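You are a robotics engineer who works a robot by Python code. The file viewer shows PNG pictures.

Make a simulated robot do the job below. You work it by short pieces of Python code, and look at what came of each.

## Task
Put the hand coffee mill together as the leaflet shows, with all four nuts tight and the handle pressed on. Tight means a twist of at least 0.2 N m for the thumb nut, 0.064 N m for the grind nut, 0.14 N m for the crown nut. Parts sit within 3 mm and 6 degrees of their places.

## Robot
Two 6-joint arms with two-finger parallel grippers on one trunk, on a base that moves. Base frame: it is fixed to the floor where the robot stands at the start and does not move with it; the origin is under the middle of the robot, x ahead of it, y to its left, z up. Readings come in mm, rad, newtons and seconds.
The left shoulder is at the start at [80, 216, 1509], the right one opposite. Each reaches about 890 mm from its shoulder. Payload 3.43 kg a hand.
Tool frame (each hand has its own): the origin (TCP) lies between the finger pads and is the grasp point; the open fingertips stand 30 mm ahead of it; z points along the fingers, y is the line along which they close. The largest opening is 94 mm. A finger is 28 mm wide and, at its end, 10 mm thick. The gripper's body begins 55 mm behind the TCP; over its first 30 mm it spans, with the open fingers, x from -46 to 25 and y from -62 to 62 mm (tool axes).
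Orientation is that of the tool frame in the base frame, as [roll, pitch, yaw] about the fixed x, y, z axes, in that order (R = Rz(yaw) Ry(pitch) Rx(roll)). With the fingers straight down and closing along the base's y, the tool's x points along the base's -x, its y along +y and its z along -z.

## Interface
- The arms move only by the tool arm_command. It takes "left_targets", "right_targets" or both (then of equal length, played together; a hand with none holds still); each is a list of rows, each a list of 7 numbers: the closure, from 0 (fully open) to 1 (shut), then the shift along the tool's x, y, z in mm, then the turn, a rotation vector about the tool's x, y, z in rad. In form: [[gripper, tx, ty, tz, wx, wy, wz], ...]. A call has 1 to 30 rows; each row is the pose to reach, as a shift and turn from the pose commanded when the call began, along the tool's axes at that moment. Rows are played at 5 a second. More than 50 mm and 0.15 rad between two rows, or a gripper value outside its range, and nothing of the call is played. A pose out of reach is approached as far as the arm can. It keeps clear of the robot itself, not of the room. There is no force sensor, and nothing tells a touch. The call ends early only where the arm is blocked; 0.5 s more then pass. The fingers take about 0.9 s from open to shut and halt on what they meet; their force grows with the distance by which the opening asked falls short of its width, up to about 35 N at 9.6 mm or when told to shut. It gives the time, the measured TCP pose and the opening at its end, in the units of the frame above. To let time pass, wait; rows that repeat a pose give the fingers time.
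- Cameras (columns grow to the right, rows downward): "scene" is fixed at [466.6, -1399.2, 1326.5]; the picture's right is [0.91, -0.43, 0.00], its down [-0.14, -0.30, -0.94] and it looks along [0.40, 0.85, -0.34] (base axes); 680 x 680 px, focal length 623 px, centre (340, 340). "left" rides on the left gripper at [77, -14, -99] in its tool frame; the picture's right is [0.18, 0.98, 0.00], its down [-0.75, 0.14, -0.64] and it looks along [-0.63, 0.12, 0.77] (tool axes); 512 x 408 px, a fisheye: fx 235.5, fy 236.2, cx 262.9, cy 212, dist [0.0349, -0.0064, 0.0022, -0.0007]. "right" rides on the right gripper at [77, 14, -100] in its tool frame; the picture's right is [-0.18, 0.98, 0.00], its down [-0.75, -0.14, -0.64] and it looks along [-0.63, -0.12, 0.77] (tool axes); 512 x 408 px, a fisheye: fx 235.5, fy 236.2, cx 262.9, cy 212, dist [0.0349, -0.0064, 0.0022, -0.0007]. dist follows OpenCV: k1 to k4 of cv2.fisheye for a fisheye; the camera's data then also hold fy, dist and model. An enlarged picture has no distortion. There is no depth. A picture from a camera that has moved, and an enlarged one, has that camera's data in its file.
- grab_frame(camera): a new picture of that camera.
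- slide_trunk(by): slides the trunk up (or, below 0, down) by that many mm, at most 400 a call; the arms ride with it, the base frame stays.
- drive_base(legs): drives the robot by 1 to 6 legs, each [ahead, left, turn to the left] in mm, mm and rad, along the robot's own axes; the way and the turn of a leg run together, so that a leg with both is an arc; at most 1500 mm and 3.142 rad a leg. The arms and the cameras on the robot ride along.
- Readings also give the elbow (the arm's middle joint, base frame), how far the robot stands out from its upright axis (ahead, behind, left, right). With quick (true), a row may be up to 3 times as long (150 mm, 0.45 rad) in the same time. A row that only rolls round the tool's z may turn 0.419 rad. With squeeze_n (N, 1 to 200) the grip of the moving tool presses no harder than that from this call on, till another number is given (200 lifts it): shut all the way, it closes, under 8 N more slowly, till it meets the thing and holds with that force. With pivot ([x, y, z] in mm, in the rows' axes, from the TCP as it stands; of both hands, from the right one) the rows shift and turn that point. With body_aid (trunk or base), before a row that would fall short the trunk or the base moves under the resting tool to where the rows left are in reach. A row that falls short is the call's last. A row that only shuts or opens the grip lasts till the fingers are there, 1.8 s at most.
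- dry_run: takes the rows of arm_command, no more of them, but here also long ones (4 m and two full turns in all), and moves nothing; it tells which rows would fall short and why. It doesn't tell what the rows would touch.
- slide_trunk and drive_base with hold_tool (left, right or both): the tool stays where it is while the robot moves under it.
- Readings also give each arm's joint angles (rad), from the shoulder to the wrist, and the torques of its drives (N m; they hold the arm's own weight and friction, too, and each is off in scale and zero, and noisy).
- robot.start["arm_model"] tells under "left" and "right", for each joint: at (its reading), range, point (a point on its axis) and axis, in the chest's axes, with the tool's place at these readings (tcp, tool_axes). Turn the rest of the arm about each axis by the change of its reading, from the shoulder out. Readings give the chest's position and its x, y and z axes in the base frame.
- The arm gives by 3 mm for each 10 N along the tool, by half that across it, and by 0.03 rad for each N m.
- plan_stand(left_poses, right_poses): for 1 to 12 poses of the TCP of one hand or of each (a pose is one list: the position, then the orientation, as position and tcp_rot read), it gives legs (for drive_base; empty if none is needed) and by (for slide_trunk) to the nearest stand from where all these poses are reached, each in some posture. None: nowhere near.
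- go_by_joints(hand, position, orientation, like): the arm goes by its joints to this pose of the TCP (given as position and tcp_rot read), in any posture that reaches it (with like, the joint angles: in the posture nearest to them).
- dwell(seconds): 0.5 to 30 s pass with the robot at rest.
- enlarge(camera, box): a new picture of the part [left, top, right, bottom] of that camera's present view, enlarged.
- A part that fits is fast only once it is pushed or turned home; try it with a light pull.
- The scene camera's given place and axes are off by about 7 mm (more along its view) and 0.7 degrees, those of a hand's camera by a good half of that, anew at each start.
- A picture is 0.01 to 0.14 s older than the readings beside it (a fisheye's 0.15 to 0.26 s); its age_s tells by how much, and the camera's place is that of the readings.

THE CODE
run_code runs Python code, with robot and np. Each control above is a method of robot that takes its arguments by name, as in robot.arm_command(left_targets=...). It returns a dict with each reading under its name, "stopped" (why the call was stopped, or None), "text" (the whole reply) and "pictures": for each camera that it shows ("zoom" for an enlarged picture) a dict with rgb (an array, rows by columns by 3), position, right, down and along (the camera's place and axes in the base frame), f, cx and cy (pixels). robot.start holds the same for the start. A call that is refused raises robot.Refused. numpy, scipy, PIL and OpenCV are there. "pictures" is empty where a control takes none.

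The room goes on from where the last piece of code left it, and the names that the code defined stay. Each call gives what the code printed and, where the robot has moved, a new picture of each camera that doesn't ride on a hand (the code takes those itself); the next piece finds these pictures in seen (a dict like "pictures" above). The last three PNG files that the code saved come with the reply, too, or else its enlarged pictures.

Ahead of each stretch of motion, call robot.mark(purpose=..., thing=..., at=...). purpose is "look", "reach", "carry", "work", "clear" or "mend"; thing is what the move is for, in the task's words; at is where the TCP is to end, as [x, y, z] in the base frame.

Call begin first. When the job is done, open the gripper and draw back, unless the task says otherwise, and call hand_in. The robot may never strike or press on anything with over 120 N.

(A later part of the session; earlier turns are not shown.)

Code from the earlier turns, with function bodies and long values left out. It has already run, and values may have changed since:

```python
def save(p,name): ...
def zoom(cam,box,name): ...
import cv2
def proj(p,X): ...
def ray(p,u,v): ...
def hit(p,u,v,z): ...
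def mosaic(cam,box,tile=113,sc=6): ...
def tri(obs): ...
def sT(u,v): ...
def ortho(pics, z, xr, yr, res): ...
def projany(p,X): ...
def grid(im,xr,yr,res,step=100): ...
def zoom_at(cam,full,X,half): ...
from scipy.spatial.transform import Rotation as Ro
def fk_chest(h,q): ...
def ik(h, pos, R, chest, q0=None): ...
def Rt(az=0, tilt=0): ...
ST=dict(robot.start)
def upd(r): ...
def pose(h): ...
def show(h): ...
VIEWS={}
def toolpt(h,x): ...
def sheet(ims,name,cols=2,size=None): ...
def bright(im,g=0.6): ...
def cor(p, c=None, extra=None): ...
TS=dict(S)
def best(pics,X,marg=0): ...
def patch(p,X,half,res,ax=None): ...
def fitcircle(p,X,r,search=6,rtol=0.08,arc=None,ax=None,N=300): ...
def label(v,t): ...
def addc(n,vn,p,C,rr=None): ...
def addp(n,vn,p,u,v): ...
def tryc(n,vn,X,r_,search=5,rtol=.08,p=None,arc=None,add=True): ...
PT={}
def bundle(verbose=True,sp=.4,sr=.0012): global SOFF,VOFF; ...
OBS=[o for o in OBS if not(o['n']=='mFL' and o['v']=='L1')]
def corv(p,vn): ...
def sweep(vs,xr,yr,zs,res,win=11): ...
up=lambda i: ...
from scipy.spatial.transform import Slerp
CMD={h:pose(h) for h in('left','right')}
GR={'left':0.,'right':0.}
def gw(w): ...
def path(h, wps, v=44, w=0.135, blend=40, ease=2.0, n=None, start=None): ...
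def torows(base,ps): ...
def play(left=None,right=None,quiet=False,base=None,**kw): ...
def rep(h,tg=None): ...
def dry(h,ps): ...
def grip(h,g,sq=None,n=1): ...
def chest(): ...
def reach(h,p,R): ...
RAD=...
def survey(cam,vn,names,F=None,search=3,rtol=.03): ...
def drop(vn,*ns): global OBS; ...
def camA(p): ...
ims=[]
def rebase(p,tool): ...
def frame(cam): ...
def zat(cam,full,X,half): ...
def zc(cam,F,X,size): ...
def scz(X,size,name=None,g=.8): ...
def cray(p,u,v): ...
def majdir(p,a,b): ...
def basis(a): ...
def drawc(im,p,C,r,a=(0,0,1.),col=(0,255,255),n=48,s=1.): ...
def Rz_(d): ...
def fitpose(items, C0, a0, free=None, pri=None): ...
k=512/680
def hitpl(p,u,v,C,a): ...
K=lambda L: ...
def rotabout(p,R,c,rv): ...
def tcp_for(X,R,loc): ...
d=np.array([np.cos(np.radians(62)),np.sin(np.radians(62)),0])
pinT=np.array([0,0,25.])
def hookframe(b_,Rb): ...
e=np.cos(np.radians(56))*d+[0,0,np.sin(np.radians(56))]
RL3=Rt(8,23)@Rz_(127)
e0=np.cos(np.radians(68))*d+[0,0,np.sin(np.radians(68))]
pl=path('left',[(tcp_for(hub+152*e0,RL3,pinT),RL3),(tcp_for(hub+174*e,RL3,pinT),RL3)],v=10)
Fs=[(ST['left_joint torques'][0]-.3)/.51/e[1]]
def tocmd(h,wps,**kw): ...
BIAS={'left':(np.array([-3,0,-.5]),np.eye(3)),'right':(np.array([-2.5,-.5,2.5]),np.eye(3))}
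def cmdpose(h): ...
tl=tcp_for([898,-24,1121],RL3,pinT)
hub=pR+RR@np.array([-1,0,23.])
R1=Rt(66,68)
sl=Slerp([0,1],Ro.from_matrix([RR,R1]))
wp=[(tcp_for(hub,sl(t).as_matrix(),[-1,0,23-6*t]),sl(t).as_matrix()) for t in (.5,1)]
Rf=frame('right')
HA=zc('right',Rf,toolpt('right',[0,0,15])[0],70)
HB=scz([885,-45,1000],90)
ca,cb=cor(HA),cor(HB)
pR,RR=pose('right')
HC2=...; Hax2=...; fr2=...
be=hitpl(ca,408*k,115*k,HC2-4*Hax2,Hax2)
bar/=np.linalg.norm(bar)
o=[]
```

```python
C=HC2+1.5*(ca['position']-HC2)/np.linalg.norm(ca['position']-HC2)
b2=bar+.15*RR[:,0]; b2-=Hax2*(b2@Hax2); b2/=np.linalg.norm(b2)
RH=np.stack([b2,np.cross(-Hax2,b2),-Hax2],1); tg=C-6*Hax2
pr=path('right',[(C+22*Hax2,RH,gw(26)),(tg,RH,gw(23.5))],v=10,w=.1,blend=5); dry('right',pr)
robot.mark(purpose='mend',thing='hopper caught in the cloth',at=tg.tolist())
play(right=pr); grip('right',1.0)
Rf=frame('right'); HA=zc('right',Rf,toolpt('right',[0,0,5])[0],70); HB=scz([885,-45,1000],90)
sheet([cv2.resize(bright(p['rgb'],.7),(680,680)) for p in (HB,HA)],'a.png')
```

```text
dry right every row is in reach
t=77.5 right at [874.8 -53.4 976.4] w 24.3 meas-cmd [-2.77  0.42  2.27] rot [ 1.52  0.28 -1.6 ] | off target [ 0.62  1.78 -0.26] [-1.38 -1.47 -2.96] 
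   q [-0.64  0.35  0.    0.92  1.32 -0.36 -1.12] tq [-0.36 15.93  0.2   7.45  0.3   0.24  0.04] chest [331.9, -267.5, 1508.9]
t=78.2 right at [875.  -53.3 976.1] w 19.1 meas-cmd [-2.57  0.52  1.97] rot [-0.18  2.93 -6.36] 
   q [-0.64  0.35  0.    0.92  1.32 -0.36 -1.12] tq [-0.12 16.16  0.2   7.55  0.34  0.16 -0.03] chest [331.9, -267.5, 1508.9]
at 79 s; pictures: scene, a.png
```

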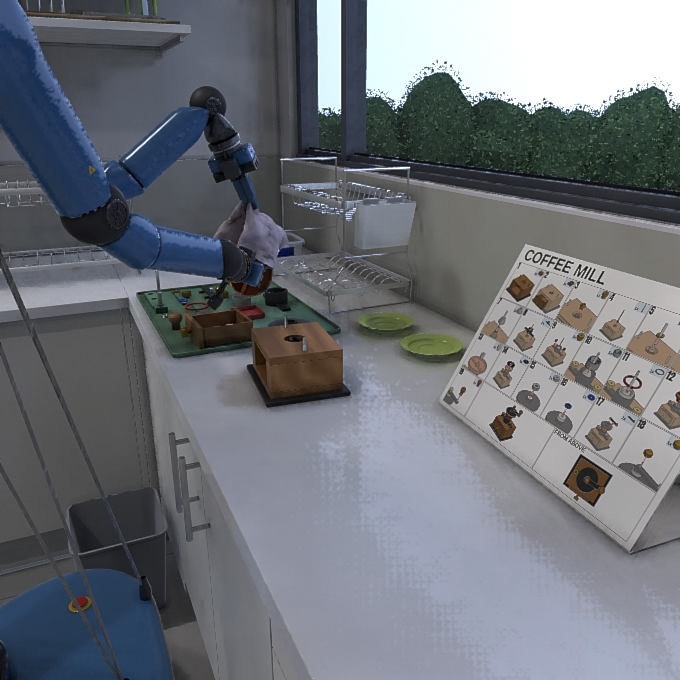

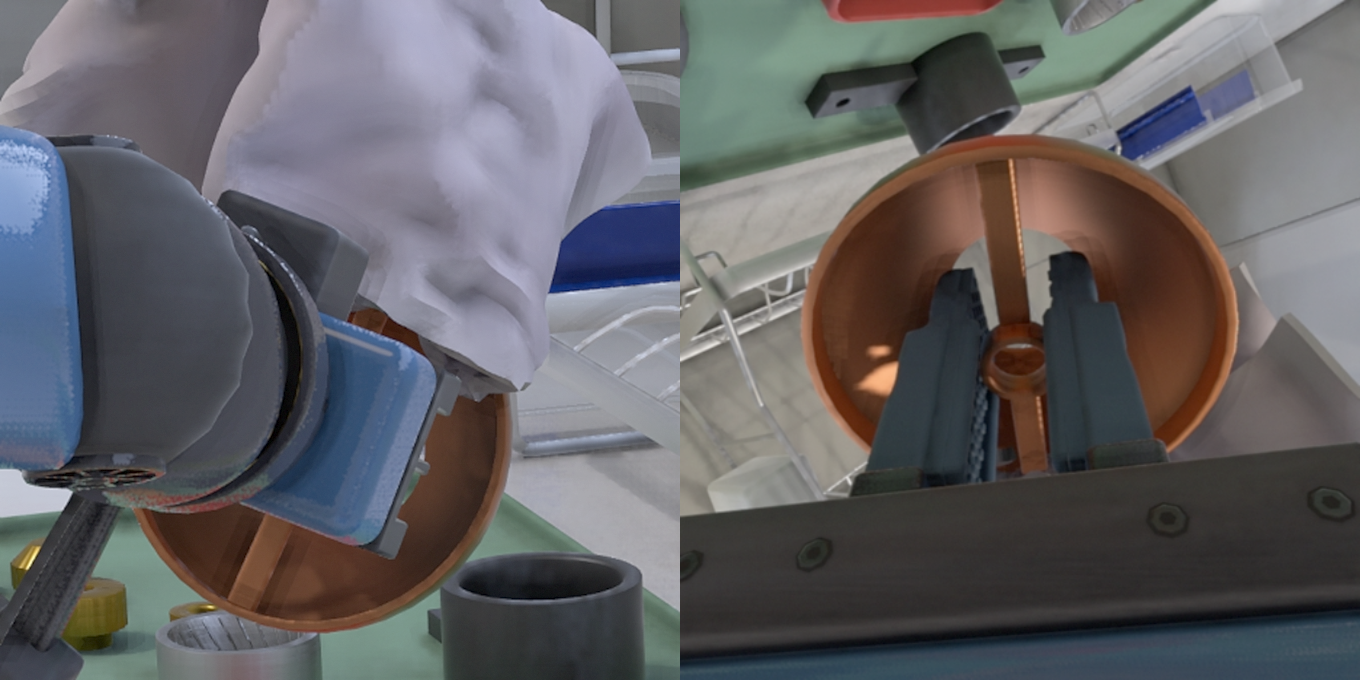

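```python
pR,RR=pose('right'); pL,RLn=pose('left'); MT=np.array([0,0,-6.]); M0=pR+RR@MT
a0=-RR[:,2]; hx=np.cross(a0,[0,0,1.]); hx/=np.linalg.norm(hx); el0=np.arcsin(a0[2])
wp=[rotabout(pR,RR,M0,hx*(np.radians(46)-el0)*t) for t in (.5,1)]
a1=-wp[-1][1][:,2]; u1=np.cross(hx,a1); hook=M0+50*u1; e=np.cos(np.radians(20))*a1+np.sin(np.radians(20))*u1
RL4=Rt(-28,26)@Rz_(92)
print(a1,u1,e,hook+90*e,reach('left',tcp_for(hook+145*e,RL4,pinT),RL4))
pr=path('right',wp,n=8); pl=path('left',[(tcp_for(hook+92*e,RL4,pinT),RL4)],n=8)
dry('right',pr); dry('left',pl)
robot.mark(purpose='mend',thing='hopper caught in the cloth',at=tcp_for(hook+135*e,RL4,pinT).tolist())
play(left=pl,right=pr); t0=np.array(ST['right_joint torques']); Fs=[]
for D in (112,124,134,143):
    play(left=path('left',[(tcp_for(hook+D*e,RL4,pinT),RL4)],n=3)); rep('right'); Fs.append((t0[1]-ST['right_joint torques'][1])/.62)
    if Fs[-1]>15 or Fs[-1]<max(Fs)-3 or ST['right_width']<16: break
print(Fs)
Rf=frame('right'); HA=zc('right',Rf,toolpt('right',[0,0,5])[0],70); HB=scz([885,-45,1030],110)
sheet([cv2.resize(bright(p['rgb'],.7),(680,680)) for p in (HB,HA)],'a.png')
```

```text
[-0.37 -0.59  0.72] [0.38 0.61 0.69] [-0.22 -0.34  0.91] [ 871.7   -58.57 1095.26] (array([ 0.07,  0.19,  0.  ,  2.15,  0.25, -1.93, -2.02]), 0.0)
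dry right every row is in reach
dry left every row is in reach
t=80.9 left at [ 862.7  -54.7 1119.6] w 3.6 meas-cmd [-1.15  0.01  1.32] rot [ 0.33  0.04 -3.42] | off target [ 1.11 -0.58  0.05] [-0.78 -0.76  0.26] 
   q [ 0.11  0.14  0.    2.03  0.26 -1.78 -2.1 ] tq [ 0.02 10.43  0.15  7.98  0.47  0.38 -0.04] chest [331.8, -267.6, 1508.9]
t=80.9 right at [875.6 -54.5 974.7] w 19.2 meas-cmd [-1.24  0.52  2.68] rot [ 2.85 -0.82  0.09] | off target [ 1.35 -0.    0.71] [ 3.03 -3.76  6.44] 
   q [-0.67  0.43  0.    1.03  0.35 -0.75 -0.19] tq [-0.45 17.94  0.13  7.8   0.2   0.74  0.01] chest [331.8, -267.6, 1508.9]
t=82.2 left at [ 856.6  -61.3 1136.7] w 3.6 meas-cmd [-1.84 -0.27  0.2 ] rot [ 1.67 -3.08 -1.18] | off target [-0.67 -0.29 -1.12] [ 1.33 -3.12  2.24] 
   q [ 0.09  0.15  0.    2.07  0.25 -1.83 -2.07] tq [-0.56 11.14  0.18  8.74  0.73  0.42  0.02] chest [331.8, -267.5, 1508.9]
t=82.2 right at [875.7 -56.  975.9] w 18.7 meas-cmd [-1.14 -0.98  3.88] rot [ 3.76 -5.   -2.23] 
   q [-0.67  0.42  0.    1.04  0.35 -0.75 -0.19] tq [ 0.11 16.43  0.19  6.94  0.21  0.66  0.  ] chest [331.8, -267.5, 1508.9]
t=83.4 left at [ 854.   -65.8 1148.6] w 3.6 meas-cmd [-2.57 -0.94  0.  ] rot [ 3.   -6.19  1.06] | off target [-0.68 -0.65 -0.19] [ 1.33 -3.12  2.24] 
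   q [ 0.08  0.17  0.    2.1   0.25 -1.87 -2.05] tq [-0.43 11.38  0.13  8.55  0.86  0.47  0.04] chest [331.9, -267.6, 1508.9]
t=83.4 right at [875.8 -56.  976.1] w 18.7 meas-cmd [-1.04 -0.98  4.08] rot [ 3.13 -5.41 -1.89] 
   q [-0.67  0.42  0.    1.04  0.35 -0.75 -0.19] tq [ 0.   16.76  0.2   6.43  0.09  0.46  0.05] chest [331.9, -267.6, 1508.9]
t=84.6 left at [ 853.2  -66.8 1158. ] w 3.6 meas-cmd [-1.95  0.83  0.06] rot [-0.63 -1.86 -2.64] | off target [0.67 1.8  0.08] [-3.62  4.33 -3.7 ] 
   q [ 0.08  0.18  0.    2.12  0.26 -1.9  -2.04] tq [-0.08 11.64  0.11  8.9   0.8   0.38  0.04] chest [331.9, -267.5, 1508.9]
t=84.6 right at [875.8 -56.  975.8] w 18.7 meas-cmd [-1.04 -0.98  3.78] rot [ 0.07 -6.2  -3.54] 
   q [-0.67  0.42  0.    1.04  0.35 -0.75 -0.19] tq [-0.09 16.96  0.01  6.22  0.09  0.59  0.09] chest [331.9, -267.5, 1508.9]
t=85.9 left at [ 852.3  -72.4 1165.2] w 3.6 meas-cmd [-0.26  0.14 -0.88] rot [ 0.21  2.22 -6.31] | off target [ 1.72 -0.7  -0.94] [ 0.84  4.07 -3.67] 
   q [ 0.06  0.19  0.    2.14  0.25 -1.93 -2.02] tq [ 0.15 11.92  0.22  9.09  0.88  0.4   0.04] chest [331.9, -267.5, 1508.9]
t=85.9 right at [875.8 -55.9 976.4] w 18.7 meas-cmd [-1.04 -0.88  4.38] rot [ 0.53 -8.28 -6.2 ] 
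   q [-0.67  0.42  0.    1.04  0.35 -0.75 -0.18] tq [ 0.17 16.22  0.11  5.86  0.1   0.42  0.1 ] chest [331.9, -267.5, 1508.9]
[np.float64(2.4354838709677447), np.float64(1.9032258064516125), np.float64(1.5806451612903232), np.float64(2.7741935483871005)]
at 87 s; pictures: scene, a.png
```

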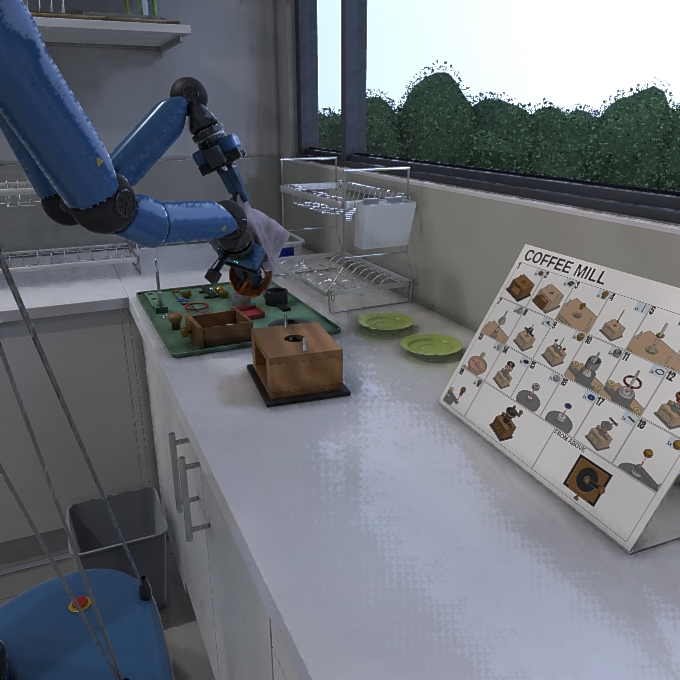

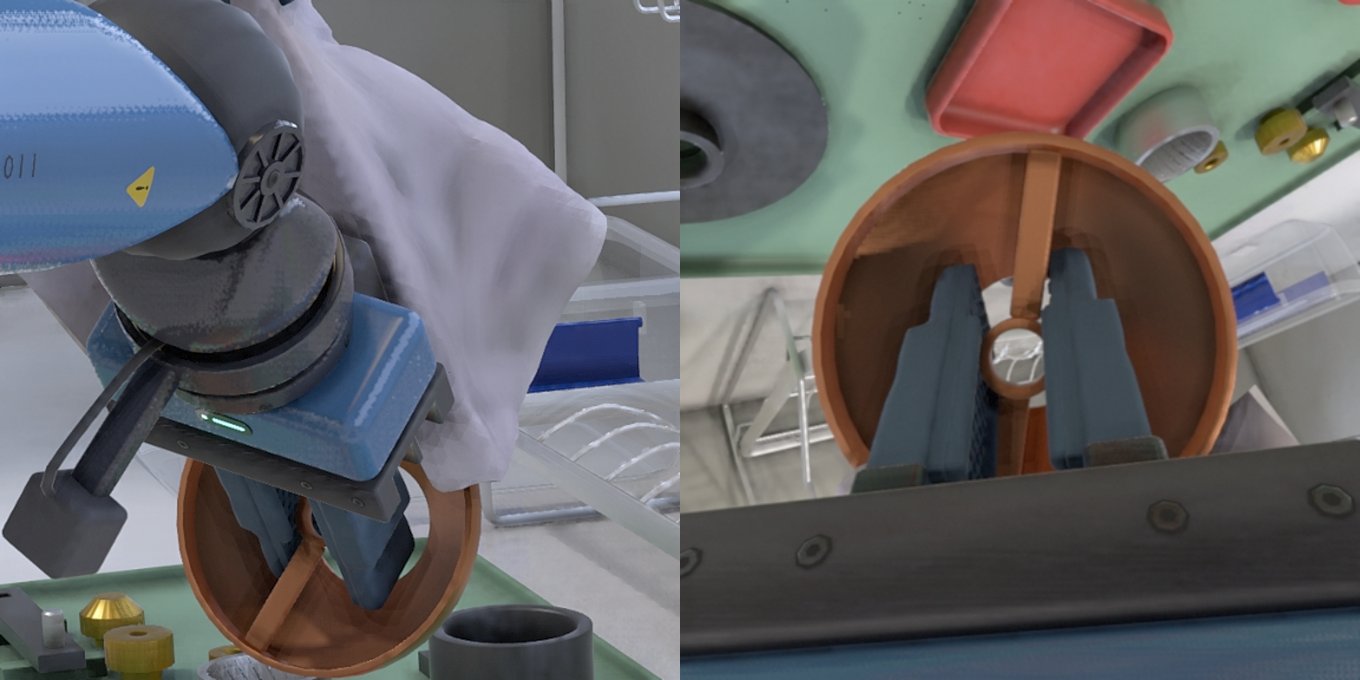

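```python
b=scz([905,-60,1000],45); Lf=frame('left'); c=zc('left',Lf,[890,-40,1010],130)
sheet([bright(b['rgb'],.6),cv2.resize(c['rgb'],(680,680))],'a.png'); save(Rf,'right.png')
```

```text
at 88 s; pictures: a.png, right.png
```

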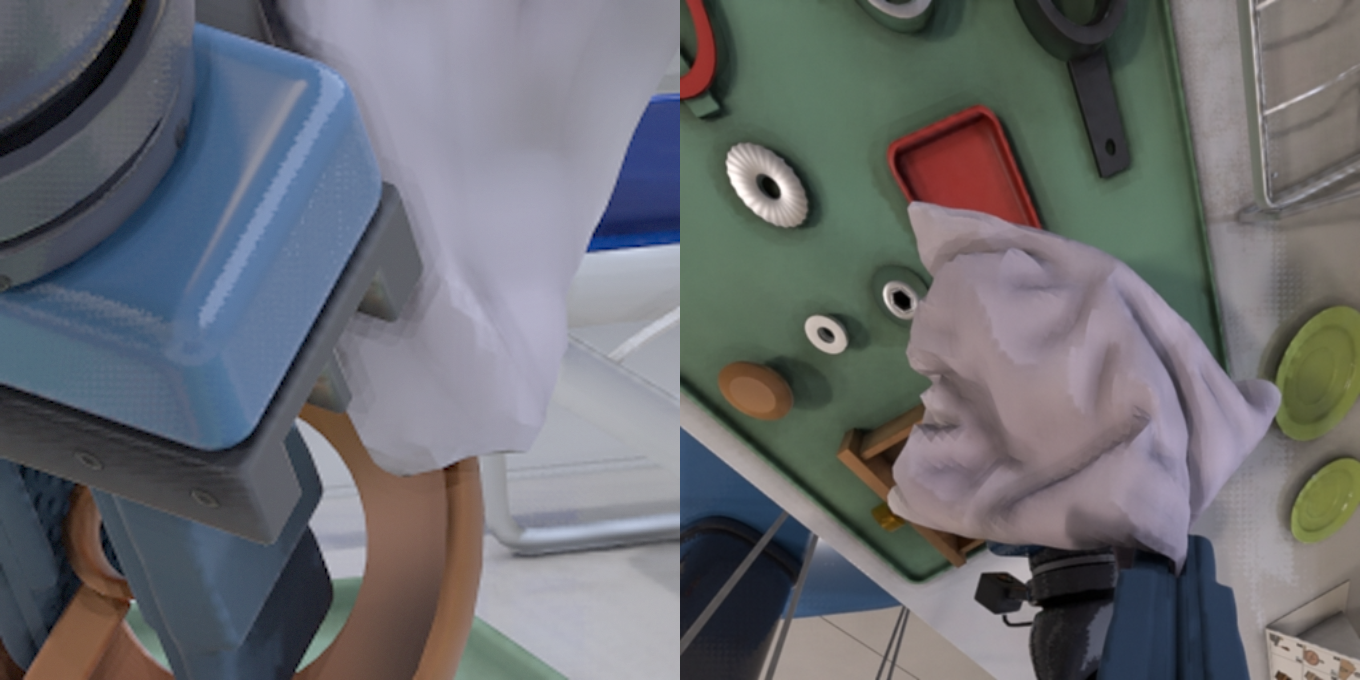

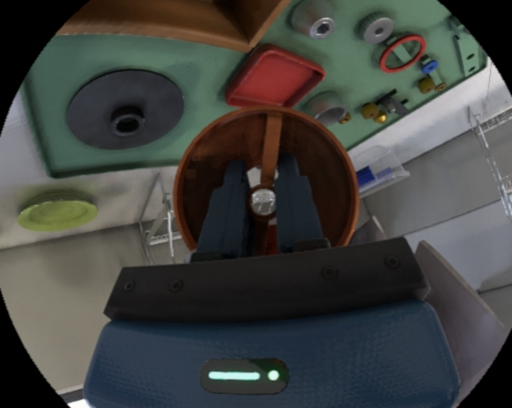

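```python
RL5=Rt(-25,34)@Rz_(95); print(reach('left',tcp_for(hook+185*e,RL5,pinT),RL5))
robot.mark(purpose='mend',thing='hopper caught in the cloth',at=tcp_for(hook+180*e,RL5,pinT).tolist()); Fs=[]
for D in (155,165,175):
    play(left=path('left',[(tcp_for(hook+D*e,RL5,pinT),RL5)],n=3)); rep('right'); Fs.append((t0[1]-ST['right_joint torques'][1])/.62)
    if Fs[-1]>13 or ST['right_width']<16: break
print(Fs)
Rf=frame('right'); HA=zc('right',Rf,toolpt('right',[0,0,5])[0],70); HB=scz([885,-45,1030],110)
sheet([cv2.resize(bright(p['rgb'],.7),(680,680)) for p in (HB,HA)],'a.png')
```

```text
(array([ 0.05,  0.14,  0.  ,  2.29,  0.28, -1.88, -1.98]), 0.0)
t=88.8 left at [ 843.9  -75.7 1178.5] w 3.6 meas-cmd [-1.36 -0.45  2.27] rot [ 0.84  0.79 -2.42] | off target [-1.1  -0.63  3.14] [ 0.63 -1.43  3.89] 
   q [ 0.08  0.11  0.    2.24  0.28 -1.8  -2.03] tq [0.14 9.92 0.47 8.27 0.7  0.82 0.03] chest [332.0, -267.4, 1508.9]
t=88.8 right at [874.1 -56.2 974. ] w 18.7 meas-cmd [-2.74 -1.18  1.98] rot [ 0.33 -2.46 -1.55] 
   q [-0.67  0.42  0.    1.04  0.35 -0.75 -0.19] tq [ 0.13 17.13  0.28  6.62  0.32  0.59 -0.01] chest [332.0, -267.4, 1508.9]
t=90.0 left at [ 843.2  -76.3 1181.9] w 3.6 meas-cmd [-1.    1.77 -0.33] rot [ 1.46 -0.64 -0.52] | off target [ 0.36  2.22 -2.6 ] [ 0.63 -1.43  1.89] 
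   q [ 0.07  0.11  0.    2.25  0.28 -1.82 -2.02] tq [0.41 9.99 0.33 8.57 0.68 0.75 0.04] chest [331.7, -267.5, 1508.9]
t=90.0 right at [873.9 -56.3 974. ] w 18.7 meas-cmd [-2.94 -1.28  1.98] rot [ 0.33 -2.46 -1.55] 
   q [-0.67  0.42  0.    1.04  0.35 -0.75 -0.19] tq [-0.12 17.35  0.09  6.61  0.17  0.73  0.05] chest [331.7, -267.5, 1508.9]
t=91.3 left at [ 839.2  -83.  1195. ] w 3.6 meas-cmd [-2.5   0.72  1.03] rot [ 5.3  -0.42  1.52] | off target [-1.48 -1.03  1.37] [3.83 0.21 2.04] 
   q [ 0.05  0.13  0.    2.28  0.27 -1.86 -1.99] tq [-0.18 10.4   0.11  8.06  0.54  0.77  0.03] chest [331.5, -267.7, 1507.9]
t=91.3 right at [874.1 -56.3 974.4] w 18.7 meas-cmd [-2.74 -1.28  2.38] rot [ 0.07 -6.2  -3.54] 
   q [-0.67  0.42  0.    1.04  0.35 -0.75 -0.18] tq [ 0.04 16.4   0.16  7.11  0.18  0.6   0.06] chest [331.5, -267.7, 1507.9]
[np.float64(1.3064516129032295), np.float64(0.9516129032258063), np.float64(2.48387096774194)]
at 92 s; pictures: scene, a.png
```

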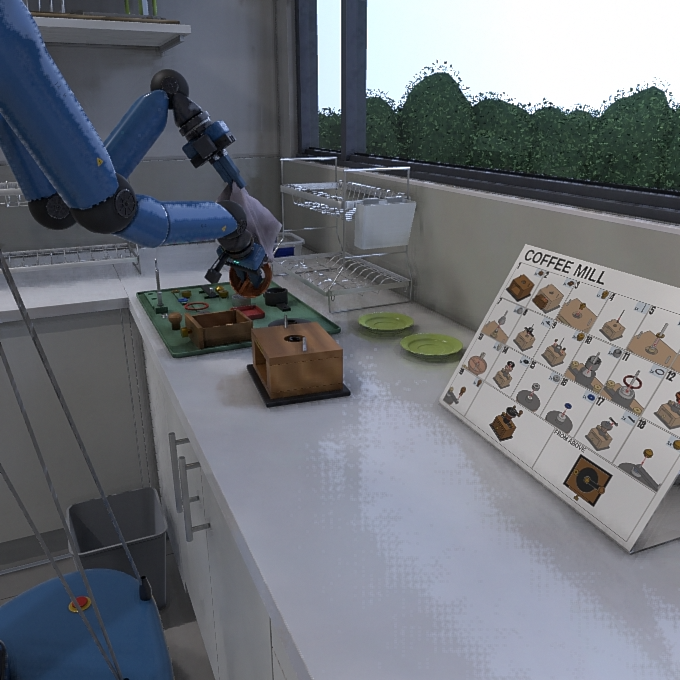

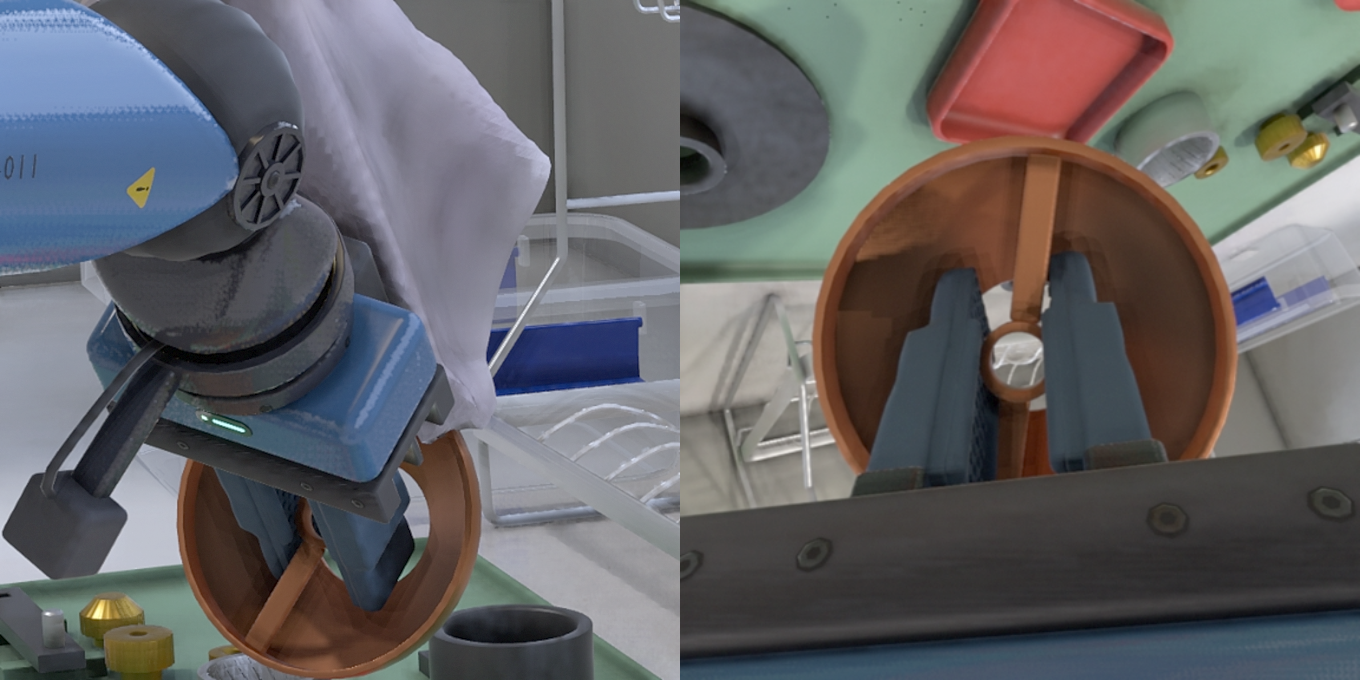

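```python
RL6=Rt(-22,42)@Rz_(98); e2=e+[.15,.05,0]; e2/=np.linalg.norm(e2); print(reach('left',tcp_for(hook+175*e+40*e2,RL6,pinT),RL6))
robot.mark(purpose='mend',thing='hopper caught in the cloth',at=tcp_for(hook+175*e+36*e2,RL6,pinT).tolist()); Fs=[]
for D in (18,36):
    play(left=path('left',[(tcp_for(hook+175*e+D*e2,RL6,pinT),RL6)],n=4)); rep('right'); Fs.append((t0[1]-ST['right_joint torques'][1])/.62)
    if Fs[-1]>9 or ST['right_width']<16: break
print(Fs)
Rf=frame('right'); HA=zc('right',Rf,toolpt('right',[0,0,5])[0],70); HB=scz([885,-45,1050],130)
sheet([cv2.resize(bright(p['rgb'],.7),(680,680)) for p in (HB,HA)],'a.png')
```

```text
(array([ 0.04,  0.1 ,  0.  ,  2.39,  0.28, -1.79, -1.97]), 0.0)
t=93.6 left at [ 836.4  -87.3 1209. ] w 3.7 meas-cmd [-2.71  0.47  1.43] rot [ 3.52 -1.08  1.63] | off target [-0.21 -0.18  0.42] [-1.77 -0.65  0.11] 
   q [ 0.06  0.06  0.    2.35  0.29 -1.72 -2.  ] tq [-0.45  8.81  0.03  8.17  0.53  1.06  0.03] chest [331.7, -267.4, 1507.9]
t=93.6 right at [874.2 -56.1 973.9] w 18.7 meas-cmd [-2.64 -1.08  1.88] rot [-0.93 -3.27 -3.87] 
   q [-0.67  0.43  0.    1.03  0.35 -0.75 -0.19] tq [ 0.23 17.27  0.19  6.74  0.32  0.62  0.01] chest [331.7, -267.4, 1507.9]
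t=95.1 left at [ 835.6  -93.4 1226.2] w 3.6 meas-cmd [-2.5  -0.35  1.94] rot [-3.19 -2.48 -1.52] | off target [ 0.22 -0.76  0.53] [-6.71 -1.41 -3.16] 
   q [ 0.04  0.1   0.    2.38  0.29 -1.78 -1.97] tq [ 0.82  8.1   0.11  6.98  0.29  0.8  -0.05] chest [331.7, -267.5, 1507.9]
t=95.1 right at [874.1 -54.8 973.7] w 18.7 meas-cmd [-2.74  0.22  1.68] rot [-0.58  1.72 -1.23] 
   q [-0.67  0.43  0.    1.03  0.35 -0.75 -0.19] tq [ 0.36 18.33  0.23  7.67  0.36  0.8  -0.03] chest [331.7, -267.5, 1507.9]
[np.float64(1.0806451612903254), np.float64(-0.6290322580645114)]
at 96 s; pictures: scene, a.png
```

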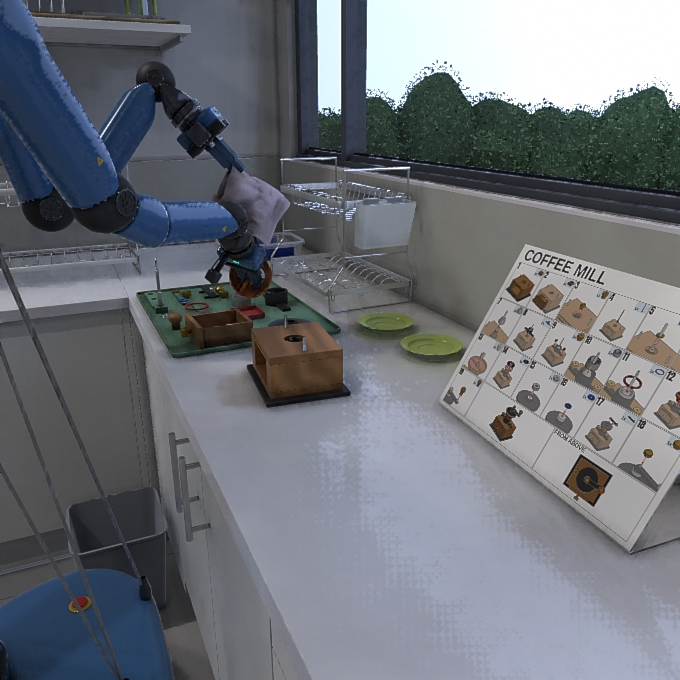

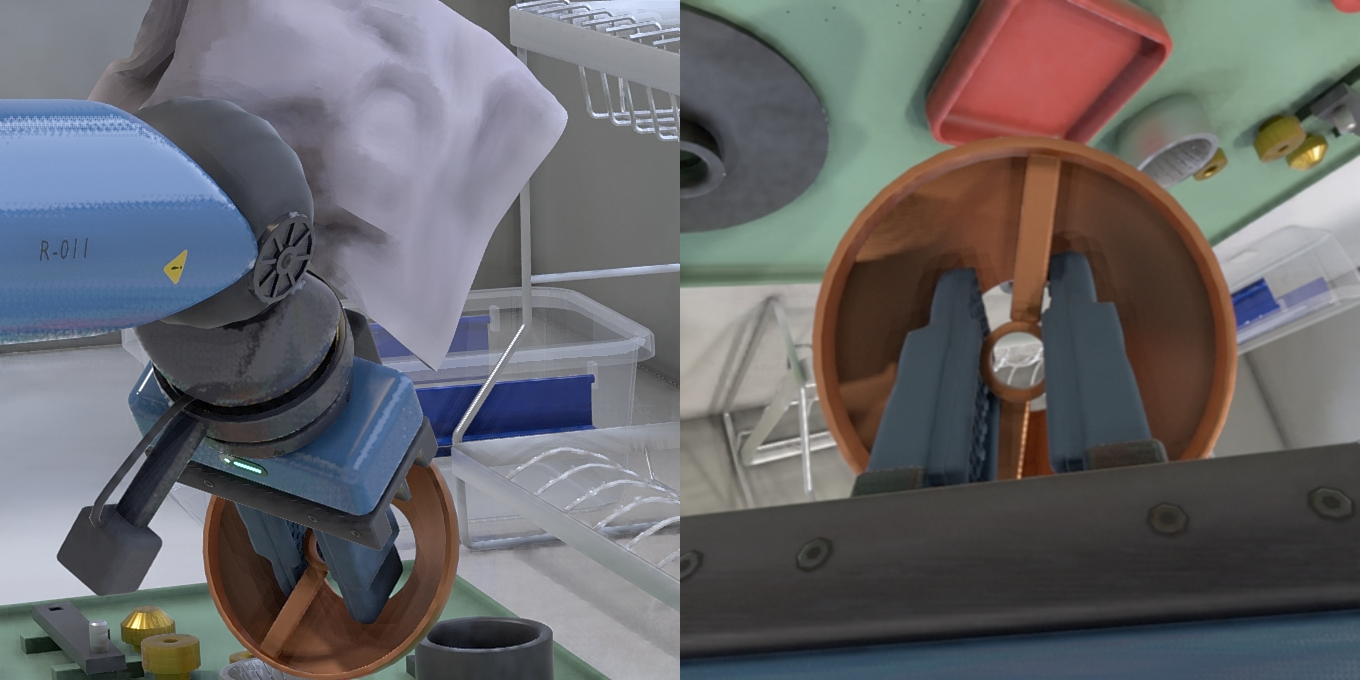

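```python
RC=Rt(48,33)@Rz_(30)
pl=path('left',[([855,20,1228],Rt(0,36)@Rz_(85)),([850,260,1190],Rt(30,30)@Rz_(55)),([790,465,1090],RC)],v=36,w=.12,blend=90)
print(len(pl),reach('left',[785,465,925],RC)); r=dry('left',pl)
if 'every' in r['text']:
    robot.mark(purpose='carry',thing='cloth over the parts',at=[790,465,1090]); play(left=pl)
Lf=frame('left'); b=scz([800,465,980],200)
sheet([Lf['rgb'],b['rgb']],'a.png')
```

```text
22 (array([ 0.98,  0.6 ,  0.  ,  0.65,  0.11, -0.69, -0.72]), 0.0)
dry left every row is in reach
t=102.8 left at [ 788.1  465.8 1090.5] w 3.6 meas-cmd [-3.21  0.09  0.55] rot [-3.16 -0.23 -0.48] | off target [-1.9  0.8  0.5] [0.03 2.25 1.04] 
   q [ 0.97  0.52  0.    1.33  0.07 -1.27 -0.65] tq [ 0.42 16.7   0.11  8.54  0.05  0.73  0.  ] chest [331.7, -267.3, 1507.9]
at 104 s; pictures: scene, a.png
```

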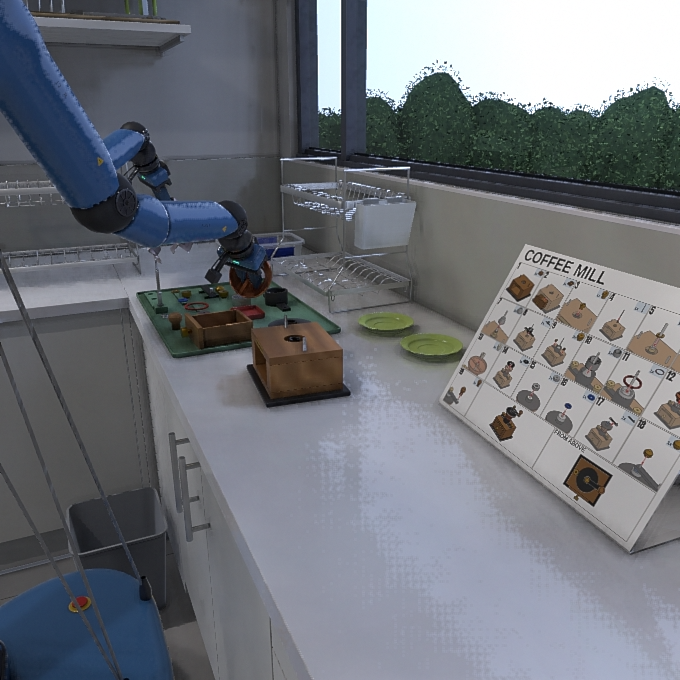

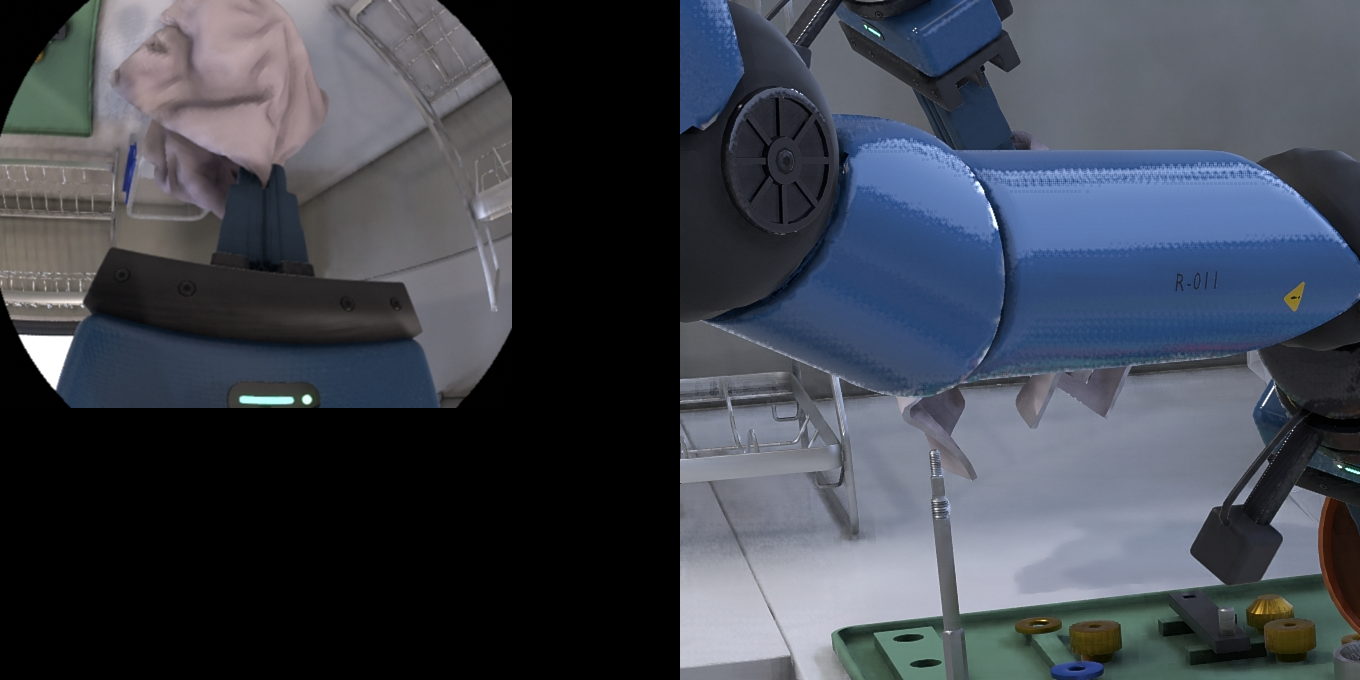

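```python
print('rack foot',hit(cor(b),175,535,853))
robot.mark(purpose='carry',thing='cloth over the parts',at=[792,462,922])
pl=path('left',[([790,466,990],),([792,462,922],)],v=26); dry('left',pl); play(left=pl)
robot.mark(purpose='clear',thing='cloth over the parts',at=[790,440,1010])
grip('left',gw(50))
pL,RLn=pose('left')
play(left=path('left',[(pL-40*RLn[:,2]+[0,0,45],)],v=30))
Lf=frame('left'); b=scz([800,445,900],200)
sheet([Lf['rgb'],b['rgb']],'a.png')
```

```text
rack foot [713.57 575.34 853.  ]
dry left every row is in reach
t=106.7 left at [791.  461.9 924.2] w 3.6 meas-cmd [-4.18 -0.55  2.76] rot [-2.7  -2.17 -2.48] | off target [-1.  -0.1  2.2] [ 0.46 -1.95 -2.  ] 
   q [ 0.96  0.61  0.    0.63  0.1  -0.67 -0.7 ] tq [ 0.27 17.28 -0.01  7.7  -0.02  0.65  0.11] chest [331.4, -267.4, 1507.9]
t=107.7 left at [790.8 462.8 924.7] w 49.5 meas-cmd [-4.38  0.35  3.26] rot [-2.3  -0.02 -3.01] 
   q [ 0.96  0.62  0.    0.62  0.1  -0.67 -0.71] tq [ 0.43 17.24  0.07  7.75 -0.06  0.59  0.03] chest [331.5, -267.3, 1507.9]
t=109.1 left at [ 778.4  446.  1002.8] w 49.5 meas-cmd [-2.31 -0.02  2.83] rot [-2.3  -0.02 -3.01] | off target [ 2.12 -0.6  -0.47] [0. 0. 0.] 
   q [ 0.96  0.44  0.    1.18  0.07 -1.05 -0.67] tq [ 0.06 15.66  0.31  8.23  0.    0.55  0.06] chest [331.5, -267.3, 1507.9]
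at 109 s; pictures: scene, a.png
```

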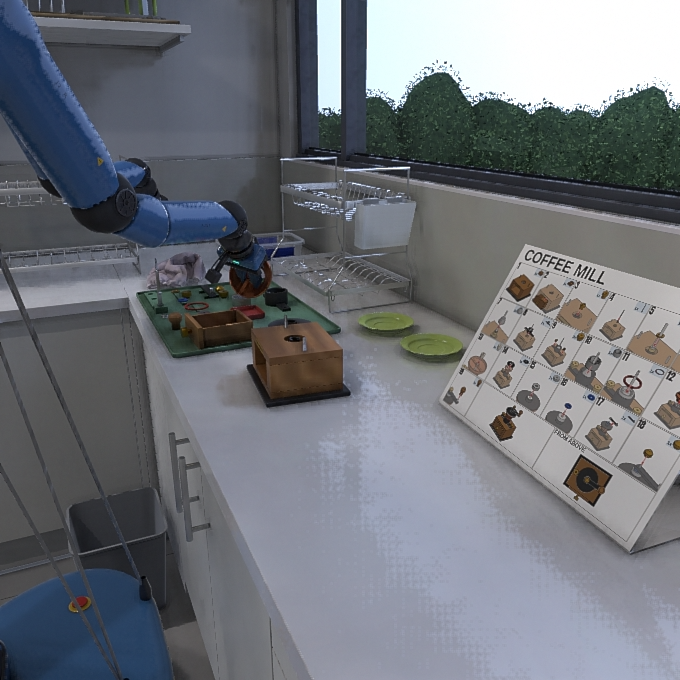

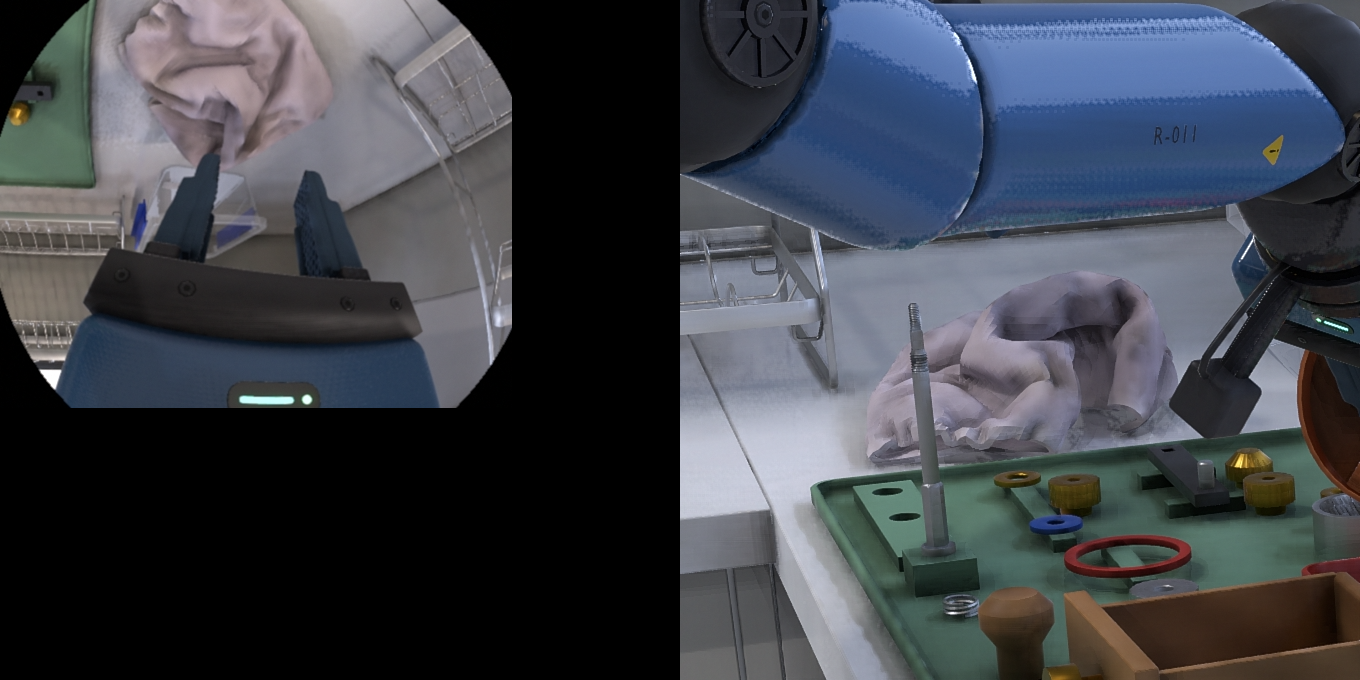

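```python
def survey(cam,vn,names,F=None,search=3,rtol=.03):
    F=frame(cam) if F is None else F; VIEWS.setdefault(vn,[])
    for n in names:
        p=zc(cam,F,PT[n],RAD[n]+9); VIEWS[vn].append(p); q=cor(p)
        C,rr,v=fitcircle(q,PT[n],RAD[n],search,rtol); ims.append(label(cv2.resize(v,(240,240)),f'{n} {vn} {rr:.1f} d{(C-PT[n])[:2].round(1)}'))
        u=projany(q,C)[0]; OBS.append(dict(n=n,v=vn,p={k:v for k,v in p.items() if k!='rgb'},u=u,rr=rr/np.linalg.norm(C-q['position'])))
    return F
ims=[]; Rf=survey('right','R4',['lid','ring','cone','gasket','washer'],search=4)
sheet(ims,'b.png',5)
HA=zc('right',Rf,toolpt('right',[0,0,5])[0],66); HB=scz([875,-58,970],62)
sheet([cv2.resize(bright(p['rgb'],.6),(680,680),interpolation=cv2.INTER_CUBIC) for p in (HB,HA)],'a.png')
```

```text
at 109 s; pictures: b.png, a.png
```

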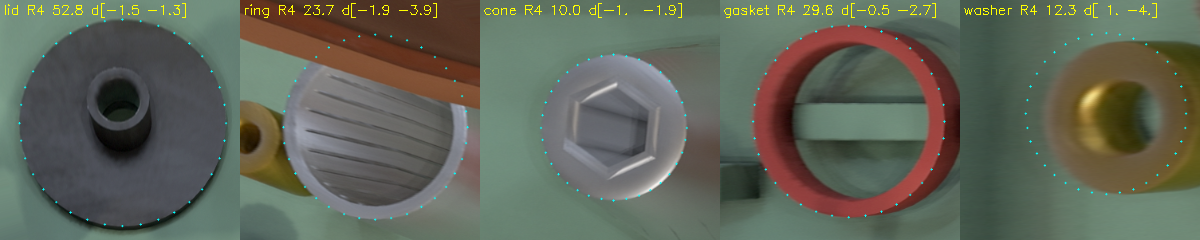

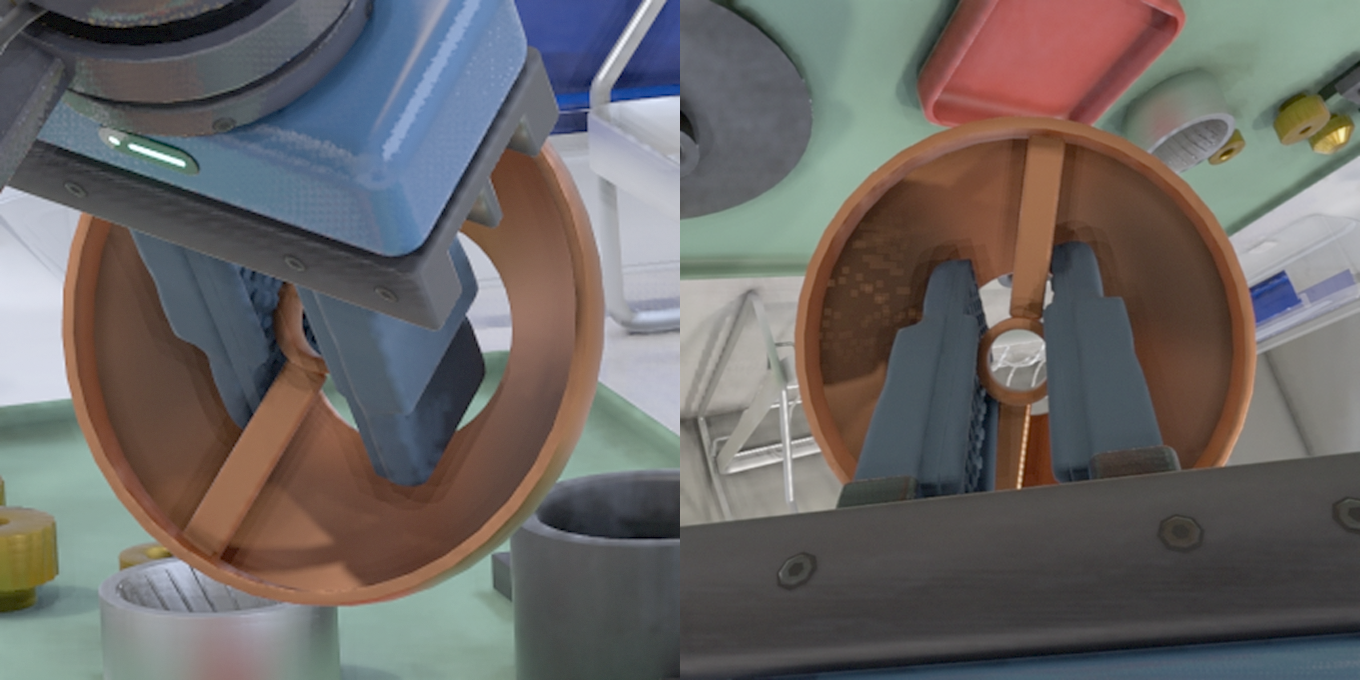

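```python
drop('R4','washer'); bundle(False)
ca,cb=cor(HA),cor(HB); pR,RR=pose('right')
HC2,Hax2,fr2=fitpose([(ca,0,'r',K([(116,350),(135,260),(200,165),(270,129),(340,120),(420,135),(500,190),(555,270),(574,350),(560,430),(547,463),(130,420),(155,480)])),(ca,'hh',0,K([(337,362)])),
   (cb,0,'r',[(63,320),(78,215),(85,440),(150,535),(240,590),(340,600),(440,565),(520,490),(580,380),(588,290),(570,205)])],toolpt('right',[0,0,-3])[0],RR@[.4,0,-.9],dict(r=51,hh=-1))
locC,locA=RR.T@(HC2-pR),RR.T@Hax2; print('in tool',locC,locA,np.degrees(np.arctan2(locA[0],-locA[2])))
o=[]
for p in (HB,HA):
    im=cv2.resize(bright(p['rgb'],.7),(680,680)); s=680/p['rgb'].shape[0]
    for h_,r_ in ((0,fr2['r']),(fr2['hh'],10),(-41,21)): drawc(im,cor(p),HC2+Hax2*h_,r_,Hax2,s=s)
    o.append(im)
sheet(o,'a.png')
# the hopper as it stood on the tray
q=cor(TS); X=np.array([985,240,900.])
print('rim',tri([(q,770,180),(corv(VIEWS['L2'][0],'L2'),*projany(VIEWS['L2'][0]['raw'] and dict(VIEWS['L2'][0],position=VIEWS['L2'][0]['raw'][0]),[1070-.6*104,380-.6*192,875])[0])]))
```

```text
left [ 0.9  -2.52  3.72] [ 9.26  4.81 -7.71] sd [0.34 0.48 0.85] [2.43 1.98 1.4 ]
right [-0.45  0.57  1.04] [  4.69   2.64 -11.94] sd [0.39 0.55 0.81] [2.86 2.17 1.58]
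scene [ 1.88  4.36 10.58] [-7.56 -0.04  4.01] sd [2.73 2.73 4.46] [2.22 1.86 3.63]
finger [ 0.13  0.44 -0.09] stands [ 0.06 -0.26  0.55 -0.02 -2.26 -0.15 -4.74 -0.36  1.18] cost 23.440870703914474 116
C [873.12 -56.77 974.09] axis [-0.62, -0.719, 0.314] az -130.8 el 18.3 {'r': 51.2, 'hh': -6.5} rms 0.52
in tool [ 1.47 -0.68 -1.68] [ 0.48 -0.01 -0.88] 28.61664554148267
rim (array([984.2, 245.5, 893.9]), [0.5, 0.5])
at 109 s; pictures: a.png
```

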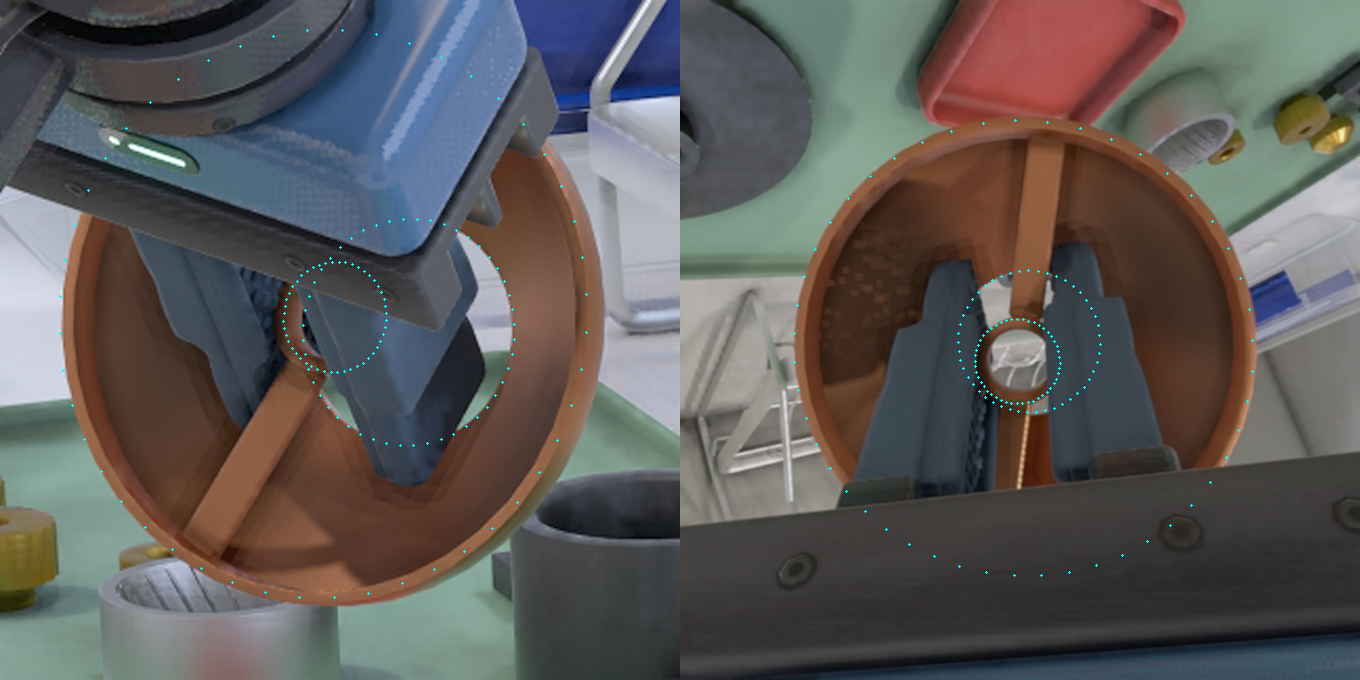

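```python
piv=np.degrees(np.arctan2(locA[0],-locA[2])); RS=Rt(158,-piv); print(RS@locA)
place=np.array([928,-247,0.])
sl=Slerp([0,1],Ro.from_matrix([RR,RS])); print(np.degrees(Ro.from_matrix(RS@RR.T).magnitude()))
wp=[(tcp_for(X,sl(t).as_matrix(),locC),sl(t).as_matrix()) for X,t in (([885,-110,995],.3),([910,-200,990],.7),(place+[0,0,965],1),(place+[0,0,901],1))]
for w_ in wp: print(w_[0],reach('right',*w_), w_[0]+w_[1]@[77,14,-100])
pr=path('right',wp,v=30,blend=25); dry('right',pr)
pl=path('left',[([850,300,1020],Rt(5,10)),([895,160,985],Rt(0,0),gw(45))]); dry('left',pl); print(len(pr),len(pl))
```

```text
[0.   0.01 1.  ]
134.32800427592485
[ 884.97 -107.86  994.07] (array([-0.6 ,  0.49,  0.  ,  1.11,  0.23, -1.18, -0.79]), 0.0) [ 836.18 -212.31 1047.31]
[ 909.1  -199.09  988.05] (array([-0.56,  0.51,  0.  ,  1.11, -0.11, -1.38, -1.58]), 0.0) [ 913.3 -274.  1090.5]
[ 927.3  -247.45  962.82] (array([-0.58,  0.45,  0.  ,  1.06, -0.43, -1.24, -2.1 ]), 0.0) [ 940.32 -267.81 1087.48]
[ 927.3  -247.45  898.82] (array([-0.58,  0.54,  0.  ,  0.71, -0.48, -1.  , -1.97]), 0.0) [ 940.32 -267.81 1023.48]
dry right every row is in reach
dry left every row is in reach
22 10
at 109 s; pictures: scene
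```

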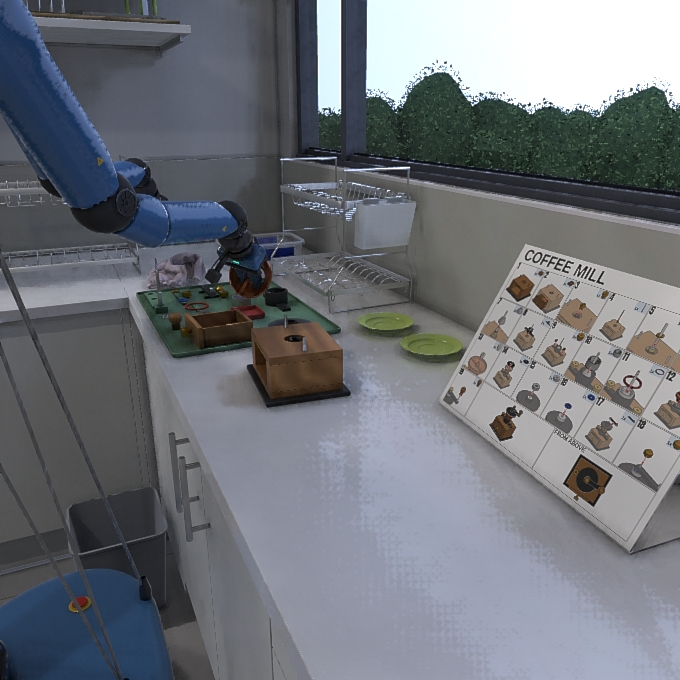

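```python
robot.mark(purpose='mend',thing='hopper',at=wp[-1][0].tolist())
play(left=pl,right=pr)
Lf=frame('left'); Rf=frame('right')
a=zc('left',Lf,place+[0,0,875],75); b=zc('right',Rf,place+[0,0,880],90)
o=[]
pR,RR=pose('right'); C=pR+RR@locC; A_=RR@locA
for p in (a,b):
    im=cv2.resize(bright(p['rgb'],.8),(680,680),interpolation=cv2.INTER_CUBIC); s=680/p['rgb'].shape[0]
    for h_,r_ in ((0,51.2),(-45,30)): drawc(im,cor(p),C+A_*h_,r_,A_,s=s)
    o.append(im)
sheet(o,'a.png'); save(Lf,'left.png')
```

```text
t=113.8 left at [894.5 161.7 983.7] w 45.8 meas-cmd [-3.67  1.28  2.19] rot [ 3.28  1.99 -0.42] | off target [-0.5  1.7 -1.3] [5.59 2.01 2.59] 
   q [ 0.42  0.51  0.    1.11 -0.01 -1.62 -0.41] tq [ 0.46 15.89  0.21  7.46 -0.03 -0.01  0.  ] chest [331.6, -267.5, 1507.9]
t=113.8 right at [ 927.5 -246.9  896.5] w 18.7 meas-cmd [-2.93  0.64 -0.09] rot [ 3.36  0.83 -1.38] | off target [ 0.2   0.55 -2.32] [4.66 0.76 1.17] 
   q [-0.57  0.54  0.    0.7  -0.48 -0.99 -1.97] tq [ 0.26 18.35 -0.06  7.25 -0.49  0.19 -0.07] chest [331.6, -267.5, 1507.9]
at 114 s; pictures: scene, a.png, left.png
```

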